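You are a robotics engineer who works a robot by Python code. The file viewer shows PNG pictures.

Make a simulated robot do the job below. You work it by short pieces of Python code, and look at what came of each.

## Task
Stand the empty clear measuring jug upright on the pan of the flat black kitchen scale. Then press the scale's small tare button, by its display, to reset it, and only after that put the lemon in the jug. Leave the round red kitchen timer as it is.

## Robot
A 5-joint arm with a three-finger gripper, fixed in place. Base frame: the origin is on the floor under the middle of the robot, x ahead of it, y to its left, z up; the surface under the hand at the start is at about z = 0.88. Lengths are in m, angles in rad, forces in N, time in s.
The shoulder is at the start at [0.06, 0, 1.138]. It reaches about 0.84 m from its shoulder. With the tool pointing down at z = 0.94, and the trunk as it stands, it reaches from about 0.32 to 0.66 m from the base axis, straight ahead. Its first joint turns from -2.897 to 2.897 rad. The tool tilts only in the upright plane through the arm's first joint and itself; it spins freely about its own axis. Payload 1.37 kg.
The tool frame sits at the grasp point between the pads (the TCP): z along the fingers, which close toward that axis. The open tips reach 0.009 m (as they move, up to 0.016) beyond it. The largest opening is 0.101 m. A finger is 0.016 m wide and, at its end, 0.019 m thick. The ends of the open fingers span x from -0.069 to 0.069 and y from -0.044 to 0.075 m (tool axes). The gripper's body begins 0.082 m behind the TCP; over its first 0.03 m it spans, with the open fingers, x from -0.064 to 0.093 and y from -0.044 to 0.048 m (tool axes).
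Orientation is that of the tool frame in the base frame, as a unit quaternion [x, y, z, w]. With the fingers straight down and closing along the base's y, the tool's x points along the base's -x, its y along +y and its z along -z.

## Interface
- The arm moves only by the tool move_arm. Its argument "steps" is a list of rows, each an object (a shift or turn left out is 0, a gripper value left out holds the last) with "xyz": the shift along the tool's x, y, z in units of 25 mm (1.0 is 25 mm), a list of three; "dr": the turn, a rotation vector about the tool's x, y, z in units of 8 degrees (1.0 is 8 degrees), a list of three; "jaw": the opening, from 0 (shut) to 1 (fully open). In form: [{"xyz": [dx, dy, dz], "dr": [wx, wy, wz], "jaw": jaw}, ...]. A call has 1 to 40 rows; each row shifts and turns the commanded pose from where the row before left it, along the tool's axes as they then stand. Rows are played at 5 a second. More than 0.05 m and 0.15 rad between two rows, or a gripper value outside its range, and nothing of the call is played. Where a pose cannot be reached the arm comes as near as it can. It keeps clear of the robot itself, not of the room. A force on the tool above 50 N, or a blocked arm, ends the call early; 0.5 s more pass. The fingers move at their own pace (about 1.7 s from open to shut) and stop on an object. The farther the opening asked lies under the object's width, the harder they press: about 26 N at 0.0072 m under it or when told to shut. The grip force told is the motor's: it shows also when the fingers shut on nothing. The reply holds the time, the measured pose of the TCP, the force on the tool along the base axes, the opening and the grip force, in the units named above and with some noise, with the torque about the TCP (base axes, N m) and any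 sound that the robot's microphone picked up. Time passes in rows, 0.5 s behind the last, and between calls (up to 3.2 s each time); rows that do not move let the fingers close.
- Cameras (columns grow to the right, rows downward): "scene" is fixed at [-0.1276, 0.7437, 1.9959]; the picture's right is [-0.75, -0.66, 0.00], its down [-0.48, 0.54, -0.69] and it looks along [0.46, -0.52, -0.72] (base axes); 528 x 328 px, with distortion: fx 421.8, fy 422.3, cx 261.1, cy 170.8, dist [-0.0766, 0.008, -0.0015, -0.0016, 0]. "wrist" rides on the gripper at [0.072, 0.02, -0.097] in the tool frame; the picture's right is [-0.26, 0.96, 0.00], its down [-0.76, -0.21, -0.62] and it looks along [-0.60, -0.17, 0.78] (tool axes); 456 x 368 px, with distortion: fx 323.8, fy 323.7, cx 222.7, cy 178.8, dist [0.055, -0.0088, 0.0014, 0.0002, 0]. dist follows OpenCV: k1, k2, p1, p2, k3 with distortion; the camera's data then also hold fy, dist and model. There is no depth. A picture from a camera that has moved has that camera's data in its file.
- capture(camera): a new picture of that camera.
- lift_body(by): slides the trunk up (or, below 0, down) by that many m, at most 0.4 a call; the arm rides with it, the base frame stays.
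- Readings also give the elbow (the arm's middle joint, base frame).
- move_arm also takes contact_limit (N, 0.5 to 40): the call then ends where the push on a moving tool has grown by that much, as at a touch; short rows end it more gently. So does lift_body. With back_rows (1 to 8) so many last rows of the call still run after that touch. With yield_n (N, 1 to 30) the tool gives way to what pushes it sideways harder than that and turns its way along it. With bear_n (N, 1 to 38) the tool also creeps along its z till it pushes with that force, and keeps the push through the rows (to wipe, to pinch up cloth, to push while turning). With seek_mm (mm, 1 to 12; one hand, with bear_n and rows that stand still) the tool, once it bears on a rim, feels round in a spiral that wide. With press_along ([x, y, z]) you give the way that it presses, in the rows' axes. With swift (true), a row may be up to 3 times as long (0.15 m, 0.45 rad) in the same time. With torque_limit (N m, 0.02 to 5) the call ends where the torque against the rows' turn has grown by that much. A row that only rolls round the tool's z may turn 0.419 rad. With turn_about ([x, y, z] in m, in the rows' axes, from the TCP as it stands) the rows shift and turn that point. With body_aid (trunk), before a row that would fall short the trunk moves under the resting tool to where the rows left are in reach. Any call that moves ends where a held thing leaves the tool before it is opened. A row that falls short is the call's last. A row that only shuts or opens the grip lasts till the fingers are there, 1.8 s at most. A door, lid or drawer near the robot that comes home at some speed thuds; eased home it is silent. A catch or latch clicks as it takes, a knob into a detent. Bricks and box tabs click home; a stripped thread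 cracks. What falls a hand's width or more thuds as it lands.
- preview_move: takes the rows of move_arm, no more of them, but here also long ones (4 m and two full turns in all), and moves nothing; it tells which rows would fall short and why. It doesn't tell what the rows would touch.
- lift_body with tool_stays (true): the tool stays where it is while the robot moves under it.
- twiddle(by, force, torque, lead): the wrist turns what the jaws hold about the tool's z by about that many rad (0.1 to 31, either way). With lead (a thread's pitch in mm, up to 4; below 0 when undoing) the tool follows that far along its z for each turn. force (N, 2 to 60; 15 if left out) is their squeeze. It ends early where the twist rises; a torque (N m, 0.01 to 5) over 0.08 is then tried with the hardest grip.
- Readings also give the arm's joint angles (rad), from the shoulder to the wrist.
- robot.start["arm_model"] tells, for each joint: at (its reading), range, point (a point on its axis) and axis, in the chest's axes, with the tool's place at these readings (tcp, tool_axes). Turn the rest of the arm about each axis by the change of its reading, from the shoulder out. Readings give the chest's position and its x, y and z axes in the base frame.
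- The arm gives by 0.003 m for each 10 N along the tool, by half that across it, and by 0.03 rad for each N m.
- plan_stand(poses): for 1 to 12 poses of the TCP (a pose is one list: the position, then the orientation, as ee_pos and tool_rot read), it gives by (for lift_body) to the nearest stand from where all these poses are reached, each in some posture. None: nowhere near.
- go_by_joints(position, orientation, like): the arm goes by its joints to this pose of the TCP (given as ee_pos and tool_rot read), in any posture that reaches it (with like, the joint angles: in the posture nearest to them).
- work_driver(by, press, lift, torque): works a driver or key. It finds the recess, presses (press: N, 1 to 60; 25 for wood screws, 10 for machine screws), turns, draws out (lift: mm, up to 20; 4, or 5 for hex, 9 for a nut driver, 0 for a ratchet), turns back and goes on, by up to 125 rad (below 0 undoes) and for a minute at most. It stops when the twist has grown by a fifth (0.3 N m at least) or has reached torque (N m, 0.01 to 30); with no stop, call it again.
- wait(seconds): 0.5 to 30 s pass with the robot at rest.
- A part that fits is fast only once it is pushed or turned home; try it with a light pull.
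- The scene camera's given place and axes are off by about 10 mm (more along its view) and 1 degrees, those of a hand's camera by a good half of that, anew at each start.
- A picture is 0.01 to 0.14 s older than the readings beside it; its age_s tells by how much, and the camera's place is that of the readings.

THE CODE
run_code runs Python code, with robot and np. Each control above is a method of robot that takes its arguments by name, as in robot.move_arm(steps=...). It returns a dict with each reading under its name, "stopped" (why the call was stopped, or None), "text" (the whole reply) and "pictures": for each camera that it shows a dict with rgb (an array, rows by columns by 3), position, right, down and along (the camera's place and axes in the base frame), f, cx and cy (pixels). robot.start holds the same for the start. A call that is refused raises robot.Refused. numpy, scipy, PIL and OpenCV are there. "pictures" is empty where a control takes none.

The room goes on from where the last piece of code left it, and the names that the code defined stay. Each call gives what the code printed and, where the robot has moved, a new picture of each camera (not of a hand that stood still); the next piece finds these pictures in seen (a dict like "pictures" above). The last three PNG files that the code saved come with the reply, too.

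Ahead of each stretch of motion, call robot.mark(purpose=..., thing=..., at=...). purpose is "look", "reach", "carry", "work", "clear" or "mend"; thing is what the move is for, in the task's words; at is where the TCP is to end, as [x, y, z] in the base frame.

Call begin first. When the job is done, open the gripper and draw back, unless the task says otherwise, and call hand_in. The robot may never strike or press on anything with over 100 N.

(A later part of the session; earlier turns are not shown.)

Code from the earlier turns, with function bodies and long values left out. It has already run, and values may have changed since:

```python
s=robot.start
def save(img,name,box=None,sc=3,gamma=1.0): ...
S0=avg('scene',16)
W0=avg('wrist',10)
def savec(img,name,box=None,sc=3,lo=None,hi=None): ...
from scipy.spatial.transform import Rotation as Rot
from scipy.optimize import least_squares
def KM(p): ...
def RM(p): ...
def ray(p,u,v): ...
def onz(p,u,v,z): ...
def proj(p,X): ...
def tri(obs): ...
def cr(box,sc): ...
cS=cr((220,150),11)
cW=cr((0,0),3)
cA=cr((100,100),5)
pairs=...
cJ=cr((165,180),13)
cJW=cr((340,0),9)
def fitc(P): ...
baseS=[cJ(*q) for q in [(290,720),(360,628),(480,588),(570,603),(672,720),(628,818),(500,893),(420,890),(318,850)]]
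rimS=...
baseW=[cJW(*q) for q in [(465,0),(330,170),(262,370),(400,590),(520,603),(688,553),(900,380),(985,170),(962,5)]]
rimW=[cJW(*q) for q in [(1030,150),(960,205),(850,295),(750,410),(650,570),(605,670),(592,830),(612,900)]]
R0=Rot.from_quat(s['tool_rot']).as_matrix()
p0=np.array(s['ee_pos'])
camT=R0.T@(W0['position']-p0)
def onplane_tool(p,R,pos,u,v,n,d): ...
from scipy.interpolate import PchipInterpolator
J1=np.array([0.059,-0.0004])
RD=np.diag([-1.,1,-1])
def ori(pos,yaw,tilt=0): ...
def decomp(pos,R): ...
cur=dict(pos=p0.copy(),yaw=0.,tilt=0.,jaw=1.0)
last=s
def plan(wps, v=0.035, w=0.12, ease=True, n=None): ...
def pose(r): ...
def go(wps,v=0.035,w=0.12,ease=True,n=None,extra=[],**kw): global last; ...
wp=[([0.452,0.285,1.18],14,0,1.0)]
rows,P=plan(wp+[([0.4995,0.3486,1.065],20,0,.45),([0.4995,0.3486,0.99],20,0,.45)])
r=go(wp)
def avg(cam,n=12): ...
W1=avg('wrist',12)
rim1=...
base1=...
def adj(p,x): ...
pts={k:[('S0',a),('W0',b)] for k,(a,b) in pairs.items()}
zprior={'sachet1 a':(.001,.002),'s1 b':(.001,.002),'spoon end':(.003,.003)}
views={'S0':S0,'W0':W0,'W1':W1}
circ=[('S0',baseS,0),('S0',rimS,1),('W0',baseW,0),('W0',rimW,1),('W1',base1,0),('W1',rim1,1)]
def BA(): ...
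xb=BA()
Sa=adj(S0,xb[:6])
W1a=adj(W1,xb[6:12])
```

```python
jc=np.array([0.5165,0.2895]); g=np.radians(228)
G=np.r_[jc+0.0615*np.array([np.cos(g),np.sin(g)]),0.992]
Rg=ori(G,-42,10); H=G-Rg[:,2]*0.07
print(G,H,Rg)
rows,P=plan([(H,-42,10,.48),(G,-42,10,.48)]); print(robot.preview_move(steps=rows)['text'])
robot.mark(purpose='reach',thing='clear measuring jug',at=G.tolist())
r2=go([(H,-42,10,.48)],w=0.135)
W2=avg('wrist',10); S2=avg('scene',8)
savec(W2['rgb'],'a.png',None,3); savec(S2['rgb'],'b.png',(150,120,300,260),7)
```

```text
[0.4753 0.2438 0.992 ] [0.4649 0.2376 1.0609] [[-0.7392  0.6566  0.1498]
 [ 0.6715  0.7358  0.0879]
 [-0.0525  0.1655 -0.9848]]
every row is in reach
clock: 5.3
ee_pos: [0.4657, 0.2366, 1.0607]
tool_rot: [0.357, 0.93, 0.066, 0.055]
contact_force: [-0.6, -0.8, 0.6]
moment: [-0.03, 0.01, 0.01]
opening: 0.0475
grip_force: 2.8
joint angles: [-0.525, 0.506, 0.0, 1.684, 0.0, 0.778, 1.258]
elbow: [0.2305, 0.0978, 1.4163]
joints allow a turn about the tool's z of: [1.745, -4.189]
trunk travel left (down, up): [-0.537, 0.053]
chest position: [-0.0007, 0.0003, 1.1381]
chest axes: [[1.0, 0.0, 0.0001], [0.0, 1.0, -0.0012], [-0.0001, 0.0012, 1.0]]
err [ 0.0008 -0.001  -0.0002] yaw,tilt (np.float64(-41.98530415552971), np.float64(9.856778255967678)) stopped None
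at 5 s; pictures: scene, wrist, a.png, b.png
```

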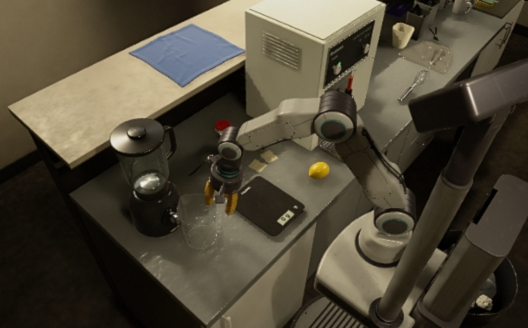

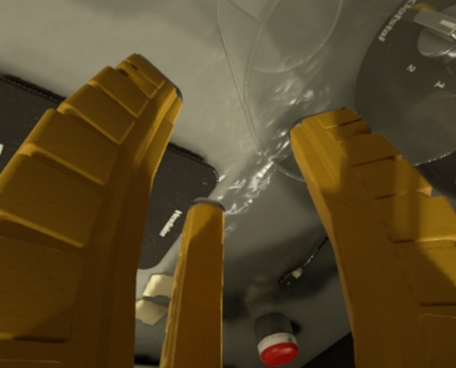

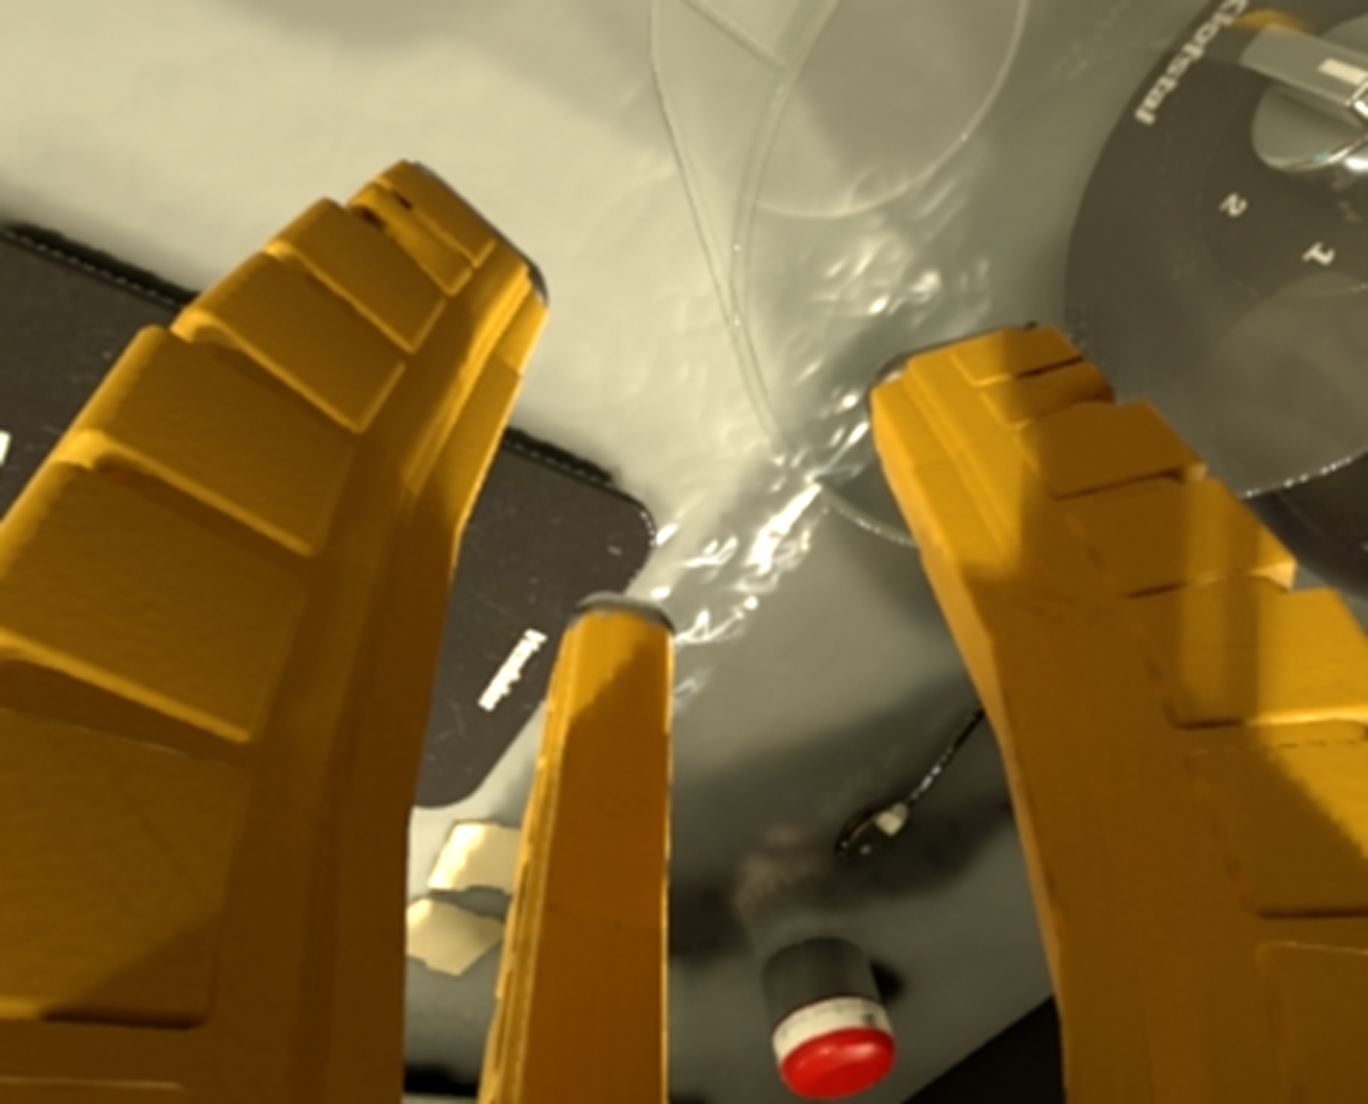

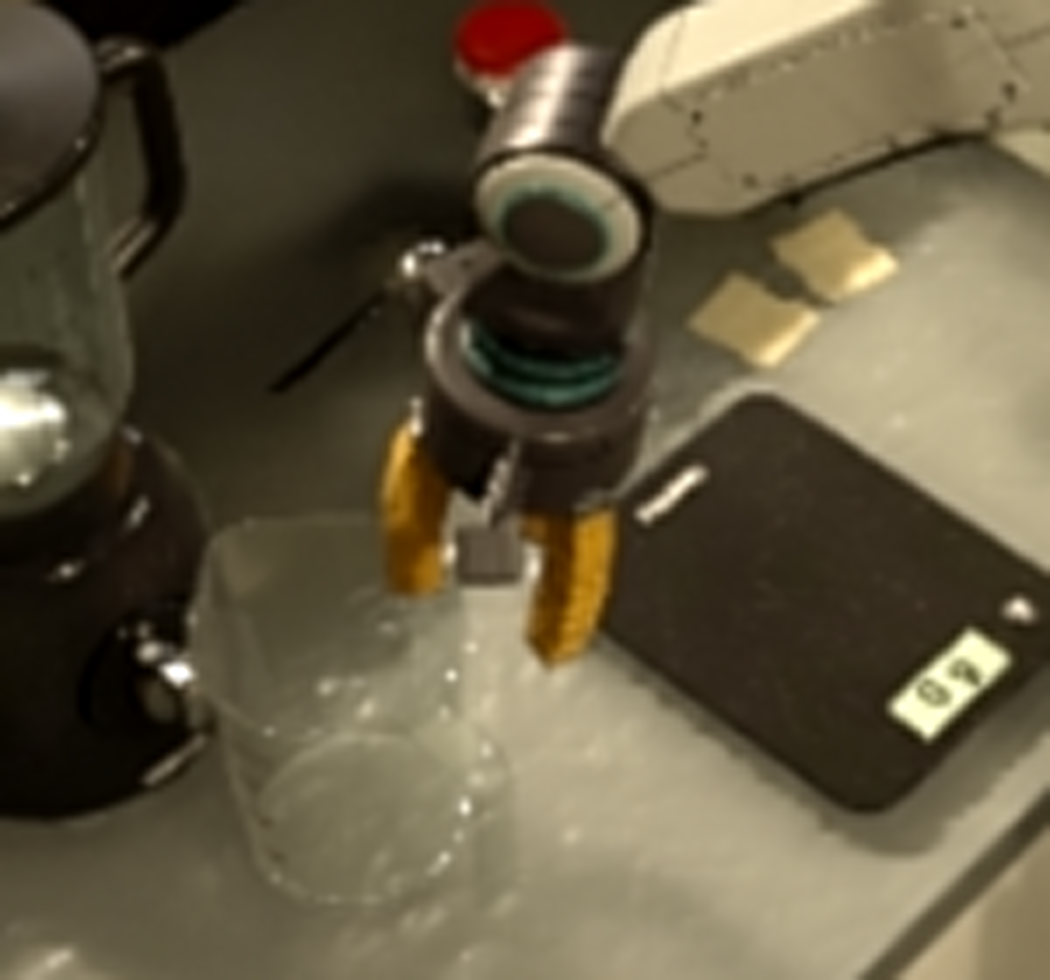

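```python
views['W2']=W2
pts['logo'].append(('W2',cW(513,670))); pts['timer'].append(('W2',cW(838,1066))); pts['sachet1 a']; pts['s1 c'].append(('W2',cW(428,888))); pts['s1 d'].append(('W2',cW(457,822)))
pts['two']=[('W1',cW(743,463)),('W2',cW(1233,205))]; pts['one']=[('W1',cW(746,508)),('W2',cW(1320,254))]
pts['l']=[('W1',cW(753,401)),('W2',cW(1143,120))]
rim2=[cW(*q) for q in [(828,5),(785,75),(752,160),(738,248),(740,325),(770,425),(820,488),(870,527),(910,543)]]
base2=[cW(*q) for q in [(1025,10),(1005,75),(965,138),(900,190),(830,214),(770,208),(655,30)]]
circ+=[('W2',rim2,1),('W2',base2,0)]
xb=BA()
W2a=adj(W2,xb[6:12]); p2,R2=pose(r2)
for q in [(872,395),(880,450),(945,610),(1000,740),(1040,900),(1062,1050),(905,358),(1045,325),(1110,390),(1150,402),(1205,465),(1292,565),(1335,590)]:
    print('R',q,onplane_tool(W2a,R2,p2,*cW(*q),[1,0,0],0.008),onplane_tool(W2a,R2,p2,*cW(*q),[1,0,0],0.0))
```

```text
cost 14.018540528823294 153
S [ 0.0018 -0.0002 -0.0055 -0.0037  0.0037 -0.0085] W [ 0.0016  0.002   0.0046  0.0012 -0.0078 -0.0038] [0.0009 0.0021 0.0031 0.0032 0.0034 0.0023]
table,jug [0.8816 0.5192 0.2895 0.0485 0.059  1.0265] [0.0038 0.001  0.0008 0.0004 0.0003 0.0036]
logo [0.54   0.0617 0.9006] [0.0012 0.0016 0.0041]
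sachet1 a [ 0.6252 -0.0388  0.8829] [0.0023 0.0022 0.0042]
s1 b [ 0.6321 -0.0838  0.8828] [0.0024 0.0024 0.0043]
s1 c [ 0.5749 -0.0885  0.889 ] [0.0015 0.0023 0.0043]
s1 d [ 0.5688 -0.0448  0.8856] [0.0015 0.0022 0.0043]
s2 c [ 0.5673 -0.1438  0.8889] [0.0068 0.0075 0.0139]
s2 d [ 0.573  -0.0971  0.893 ] [0.006  0.0054 0.0119]
timer [ 0.8069 -0.0964  0.9404] [0.0031 0.0033 0.0045]
spoon end [0.7498 0.1407 0.8847] [0.0027 0.0019 0.0044]
spoon bowl [0.7516 0.0237 0.8918] [0.0061 0.0026 0.0079]
two [0.5982 0.307  0.9498] [0.0046 0.0011 0.0064]
one [0.6005 0.3073 0.9769] [0.0039 0.0011 0.0052]
l [0.5965 0.3132 0.9044] [0.0062 0.0012 0.0094]
R (872, 395) [0.008  0.0255 0.0038] [0.     0.0264 0.0169]
R (880, 450) [ 0.008   0.0247 -0.0072] [0.     0.0254 0.0043]
R (945, 610) [ 0.008   0.026  -0.0324] [ 0.      0.027  -0.0242]
R (1000, 740) [ 0.008   0.0269 -0.0466] [ 0.      0.0279 -0.0403]
R (1040, 900) [ 0.008  0.026 -0.059] [ 0.      0.027  -0.0544]
R (1062, 1050) [ 0.008   0.0246 -0.0677] [ 0.      0.0254 -0.0643]
R (905, 358) [0.008  0.0304 0.0103] [0.     0.0319 0.0242]
R (1045, 325) [0.008  0.0462 0.0102] [0.     0.0499 0.0241]
R (1110, 390) [ 0.008   0.048  -0.0056] [0.     0.0519 0.0062]
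R (1150, 402) [ 0.008   0.0505 -0.0092] [0.     0.0548 0.0022]
R (1205, 465) [ 0.008   0.0511 -0.0204] [ 0.      0.0554 -0.0106]
R (1292, 565) [ 0.008   0.0516 -0.0344] [ 0.      0.056  -0.0265]
R (1335, 590) [ 0.008   0.053  -0.0377] [ 0.      0.0576 -0.0302]
at 5 s; pictures: none, as the robot has not moved
```

```python
jc=np.array([0.519,0.2895])
G=np.r_[jc+0.059*np.array([np.cos(g),np.sin(g)]),0.985]-[0.0007,-0.0009,0]
robot.mark(purpose='reach',thing='clear measuring jug',at=G.tolist())
r3=go([((cur['pos']+G)/2,-42,13,.48),(G,-42,15,.40)],v=0.02,extra=[{'jaw':0.0}])
W3=avg('wrist',10); S3=avg('scene',8)
savec(W3['rgb'],'a.png',None,3); savec(S3['rgb'],'b.png',(150,120,300,260),7)
```

```text
clock: 7.7
ee_pos: [0.4782, 0.2449, 0.9853]
tool_rot: [0.357, 0.925, 0.101, 0.081]
contact_force: [0.3, -0.1, 2.1]
moment: [-0.03, 0.06, 0.0]
opening: 0.0005
grip_force: 25.5
joint angles: [-0.525, 0.632, 0.0, 1.806, 0.0, 0.443, 1.262]
elbow: [0.2573, 0.1126, 1.3905]
joints allow a turn about the tool's z of: [1.745, -4.189]
trunk travel left (down, up): [-0.537, 0.053]
chest position: [-0.0007, 0.0003, 1.1381]
chest axes: [[1.0, 0.0, 0.0002], [0.0, 1.0, -0.0012], [-0.0002, 0.0012, 1.0]]
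err [-0.0006 -0.0017  0.0003] yaw,tilt (np.float64(-42.202169034193254), np.float64(14.87888518519193)) stopped None
at 8 s; pictures: scene, wrist, a.png, b.png
```

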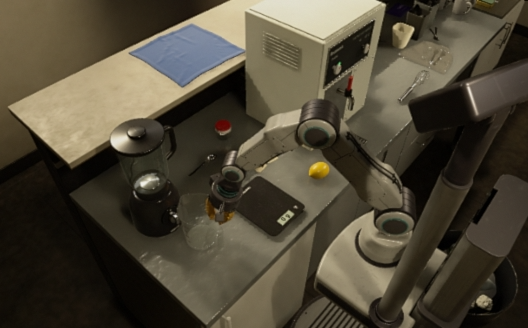

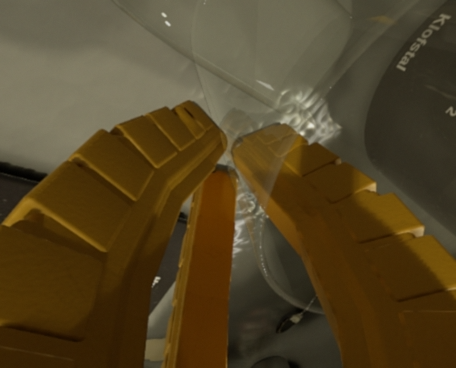

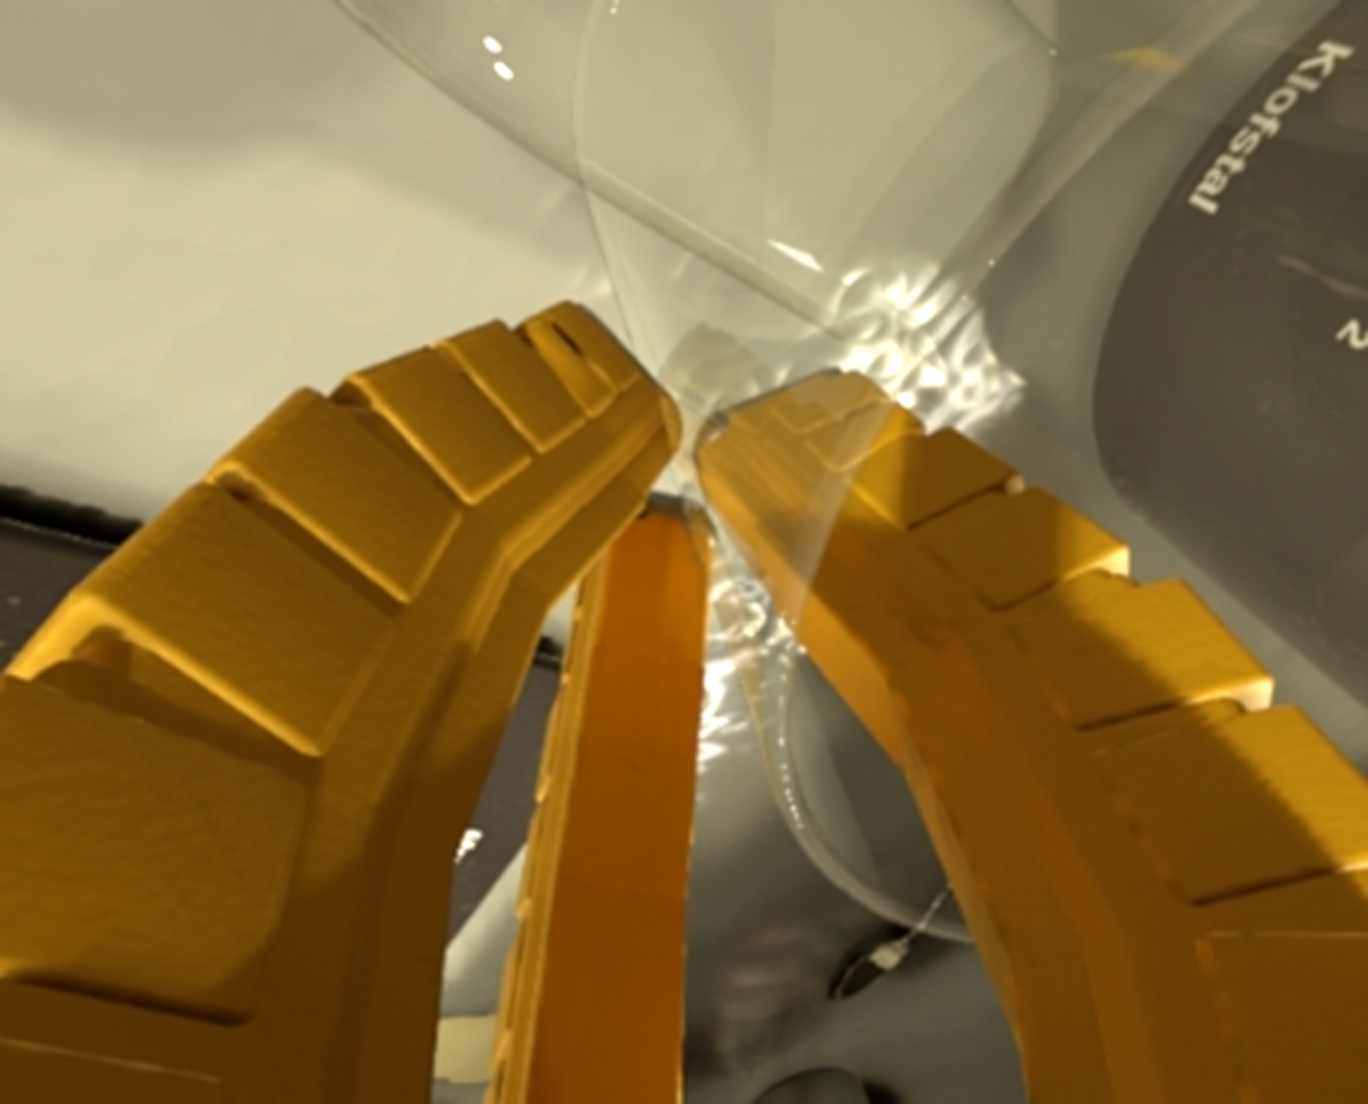

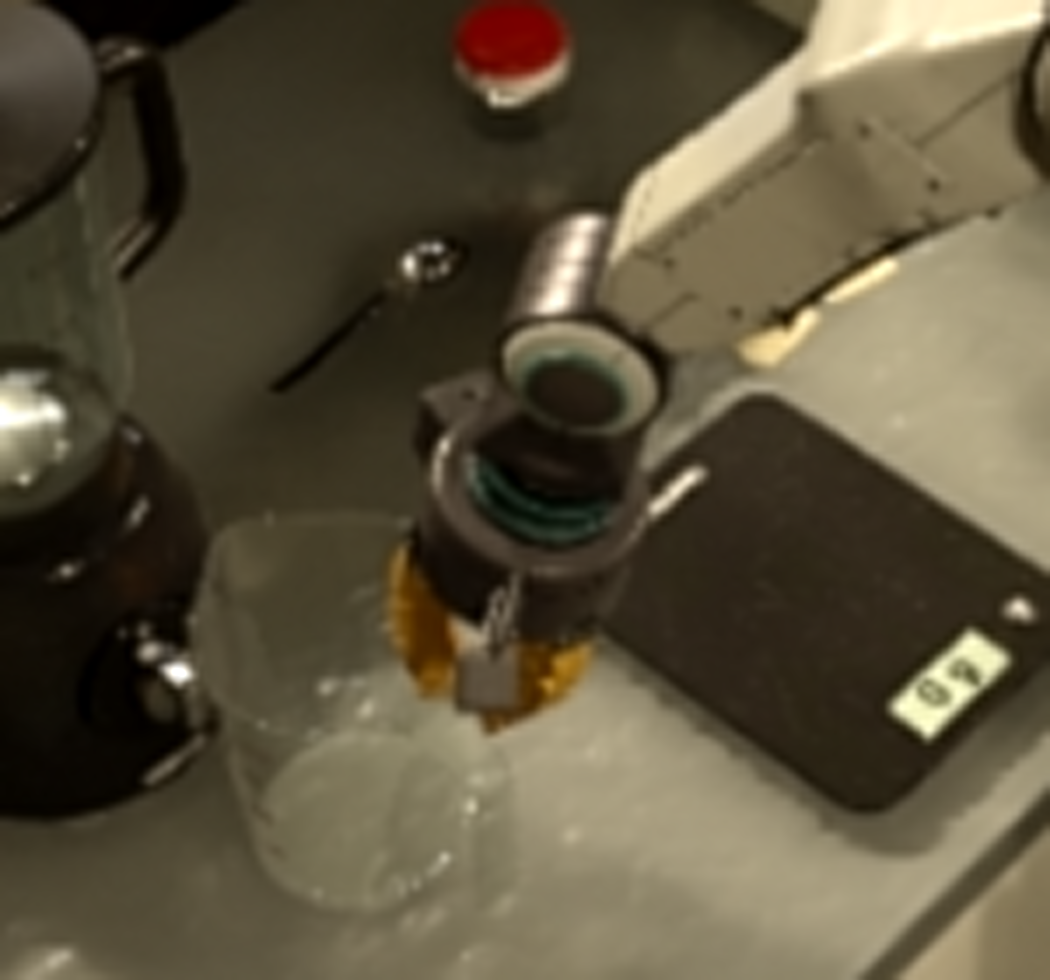

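```python
def azi(p): return np.degrees(np.arctan2(p[1]-J1[1],p[0]-J1[0]))
rel=-42-azi(G); off=Rot.from_euler('z',-azi(G),degrees=True).apply(np.r_[jc-G[:2],0])
def tcp_for(c):
    p=np.r_[c,0.]
    for i in range(20): p=np.r_[c,0]-Rot.from_euler('z',azi(p),degrees=True).apply(off)
    return p
Sa=adj(S0,xb[:6])
print('scale',[onz(Sa,*cS(x,y),.9005) for x,y in [(425,275),(75,570),(590,965),(948,620),(830,628),(722,745)]])
Pp=tcp_for([0.470,0.062]); Pp[2]=1.004; print(Pp)
def cw(p,t=15,j=0): return (np.array(p),rel+azi(p),t,j)
wp=[cw(G+[-.004,-.003,.03]),cw([.462,.215,1.05]),cw([.43,.09,1.055]),cw(Pp+[0,0,.035])]
rows,P=plan(wp+[cw(Pp)],v=.025); print(robot.preview_move(steps=rows)['text'])
robot.mark(purpose='carry',thing='clear measuring jug',at=Pp.tolist())
r4=go(wp,v=.025)
W4=avg('wrist',10); S4=avg('scene',12)
savec(W4['rgb'],'a.png',None,3); savec(S4['rgb'],'b.png',(190,110,340,250),7)
```

```text
scale [array([ 0.5564, -0.0214,  0.9005]), array([0.5527, 0.1425, 0.9005]), array([0.3407, 0.1469, 0.9005]), array([ 0.3422, -0.0219,  0.9005]), array([0.367 , 0.0047, 0.9005]), array([0.363 , 0.061 , 0.9005])]
[0.4158 0.0392 1.004 ]
every row is in reach
clock: 10.7
ee_pos: [0.4144, 0.0381, 1.0388]
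tool_rot: [0.541, 0.831, 0.081, 0.099]
contact_force: [-1.0, 0.1, -1.9]
moment: [-0.03, 0.06, 0.01]
opening: 0.0
grip_force: 25.1
joint angles: [-0.103, 0.243, 0.0, 2.271, 0.0, 0.374, 1.258]
elbow: [0.1731, 0.013, 1.4578]
joints allow a turn about the tool's z of: [1.745, -4.189]
trunk travel left (down, up): [-0.537, 0.053]
chest position: [-0.0005, 0.0007, 1.1371]
chest axes: [[1.0, 0.0, 0.0002], [0.0, 1.0, -0.0008], [-0.0002, 0.0008, 1.0]]
err [-0.0014 -0.0011 -0.0002] yaw,tilt (np.float64(-66.13145958246787), np.float64(14.701061198262867)) stopped None
at 11 s; pictures: scene, wrist, a.png, b.png
```

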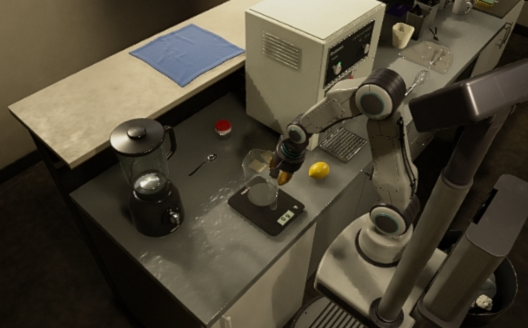

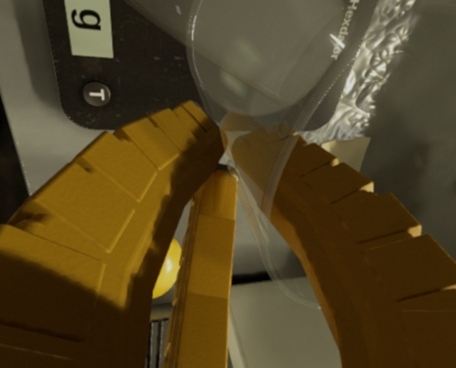

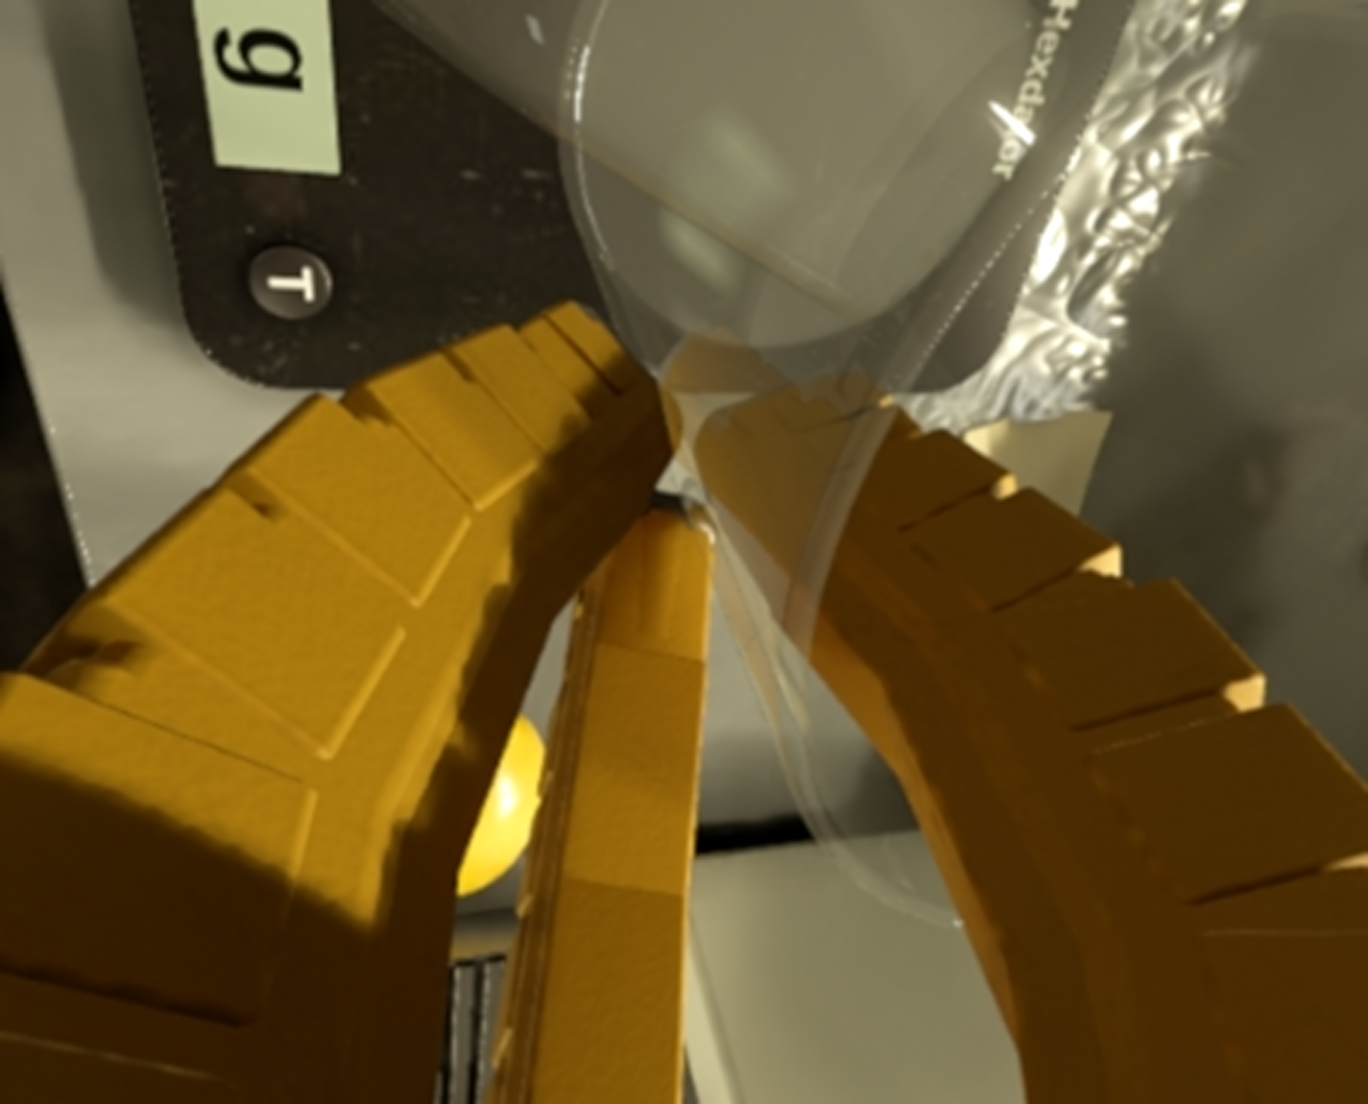

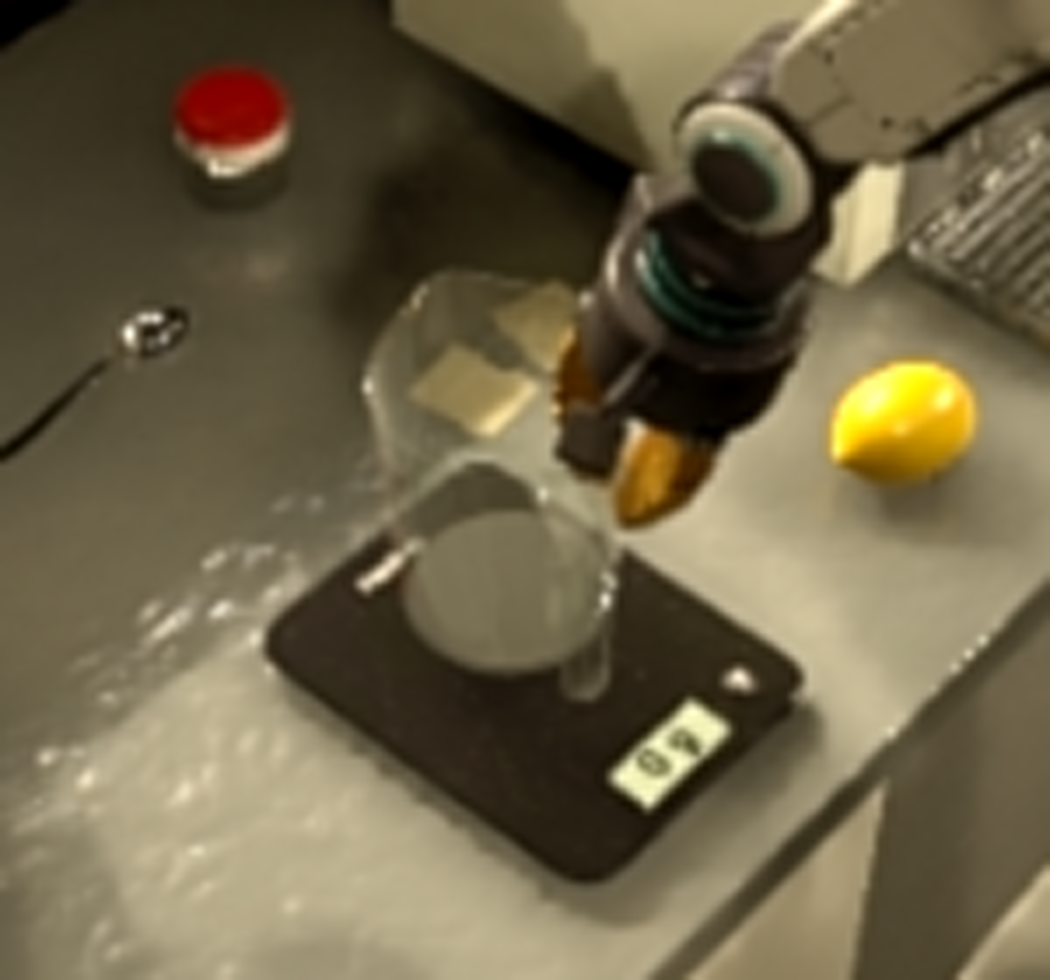

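```python
views['W4']=W4
pts['T']=[('S0',cS(830,628)),('W4',cW(291,284))]
pts['d1']=[('S0',cS(822,708)),('W4',cW(216,165))]; pts['d2']=[('S0',cS(758,656)),('W4',cW(341,175))]
pts['logo'].append(('W4',cW(1034,92))); pts['sachet1 a'].append(('W4',cW(1112,411)))
xb=BA()
robot.mark(purpose='carry',thing='clear measuring jug',at=Pp.tolist())
r5=go([cw(Pp+[0.002,0.001,-.006],16)],v=.004,ease=False,contact_limit=2.5)
W5=avg('wrist',10); S5=avg('scene',12)
savec(W5['rgb'],'a.png',None,3); savec(S5['rgb'],'b.png',(190,110,340,250),7)
```

```text
cost 15.57152414592785 169
S [ 0.0017  0.0009 -0.0051 -0.0025  0.0037 -0.0079] W [ 0.0018  0.0027  0.0034  0.0008 -0.0083 -0.005 ] [0.0009 0.0021 0.0032 0.0027 0.0031 0.002 ]
table,jug [0.8825 0.5191 0.2895 0.0485 0.059  1.0275] [0.0039 0.001  0.0008 0.0004 0.0003 0.0037]
logo [0.5404 0.0608 0.9014] [0.0012 0.0011 0.0039]
sachet1 a [ 0.6255 -0.0393  0.8843] [0.0023 0.0019 0.0042]
s1 b [ 0.6325 -0.0841  0.8838] [0.0024 0.0023 0.0043]
s1 c [ 0.5748 -0.0887  0.8905] [0.0015 0.0022 0.0042]
s1 d [ 0.5687 -0.0449  0.8871] [0.0015 0.0021 0.0042]
s2 c [ 0.5683 -0.145   0.8885] [0.0066 0.0073 0.0134]
s2 d [ 0.5737 -0.0978  0.8931] [0.0058 0.0052 0.0115]
timer [ 0.807  -0.0964  0.9417] [0.0031 0.0031 0.0043]
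spoon end [0.75   0.1406 0.8859] [0.0028 0.0018 0.0044]
spoon bowl [0.7516 0.0237 0.8932] [0.0061 0.0025 0.0079]
two [0.5992 0.3072 0.9496] [0.0046 0.001  0.0065]
one [0.6013 0.3075 0.9771] [0.0039 0.001  0.0054]
l [0.5978 0.3134 0.9033] [0.0061 0.0012 0.0095]
T [0.3652 0.0061 0.9052] [0.001  0.0028 0.0071]
d1 [0.3521 0.0286 0.897 ] [0.0011 0.002  0.0065]
d2 [0.3772 0.0301 0.902 ] [0.0009 0.0023 0.0072]
clock: 13.5
ee_pos: [0.4192, 0.0389, 1.0028]
tool_rot: [0.538, 0.831, 0.087, 0.109]
contact_force: [0.5, -0.4, -1.3]
moment: [-0.02, 0.05, -0.07]
opening: 0.0
grip_force: 25.2
joint angles: [-0.105, 0.33, 0.0, 2.33, 0.0, 0.202, 1.253]
elbow: [0.2015, 0.0128, 1.4481]
joints allow a turn about the tool's z of: [1.745, -4.189]
trunk travel left (down, up): [-0.537, 0.053]
chest position: [-0.0005, 0.0007, 1.1371]
chest axes: [[1.0, 0.0, 0.0002], [0.0, 1.0, -0.0008], [-0.0002, 0.0008, 1.0]]
stopped in row 11: the force on the tool changed by as much as was asked; the commanded pose now lies on the row's line, as far along as the tool got
err [ 0.0014 -0.0013  0.0048] yaw,tilt (np.float64(-65.81758244826196), np.float64(16.037274174233463)) stopped stopped in row 11: the force on the tool changed by as much as was asked; the commanded pose now lies on the row's line, as far along as the tool got
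at 14 s; pictures: scene, wrist, a.png, b.png
```

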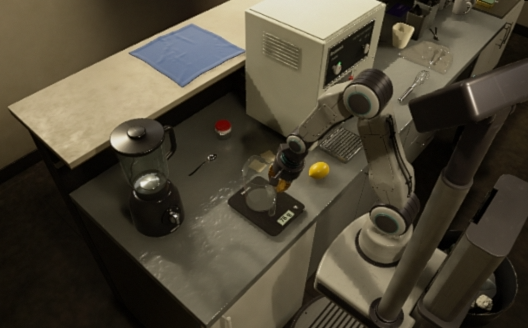

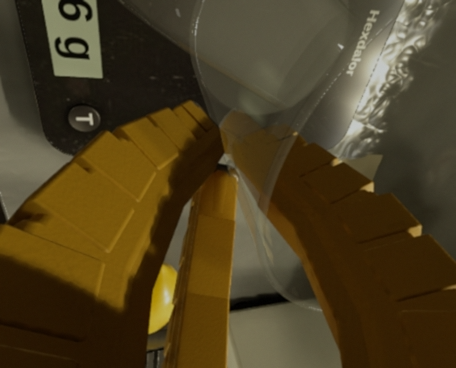

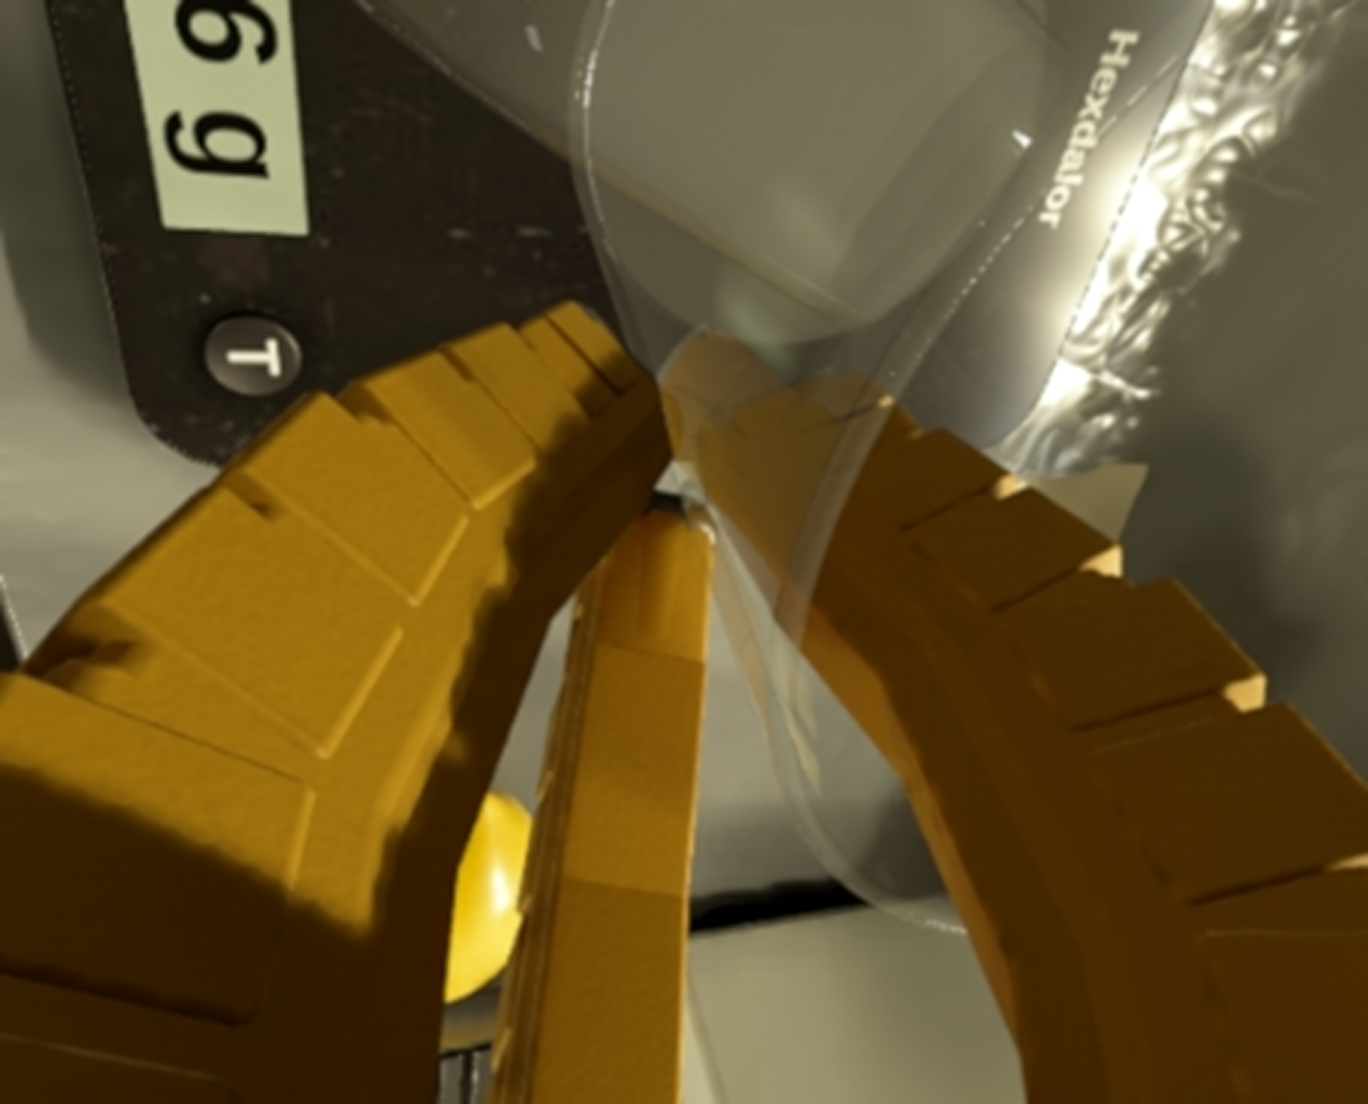

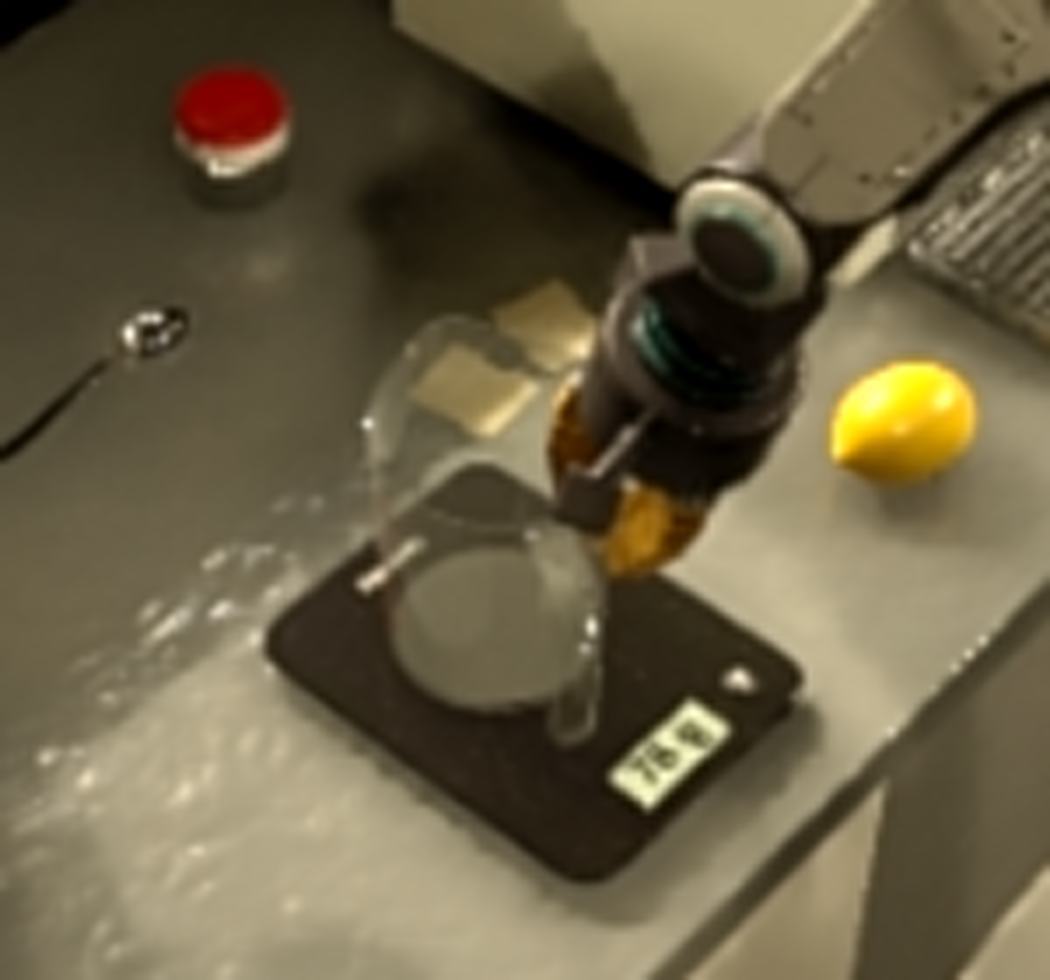

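```python
savec(W3['rgb'],'a.png',(160,85,310,200),9,10,130)
savec(W2['rgb'],'b.png',(100,40,380,220),5,10,150)
savec(W0['rgb'],'c.png',(160,245,220,290),14,10,150)
```

```text
at 14 s; pictures: a.png, b.png, c.png
```

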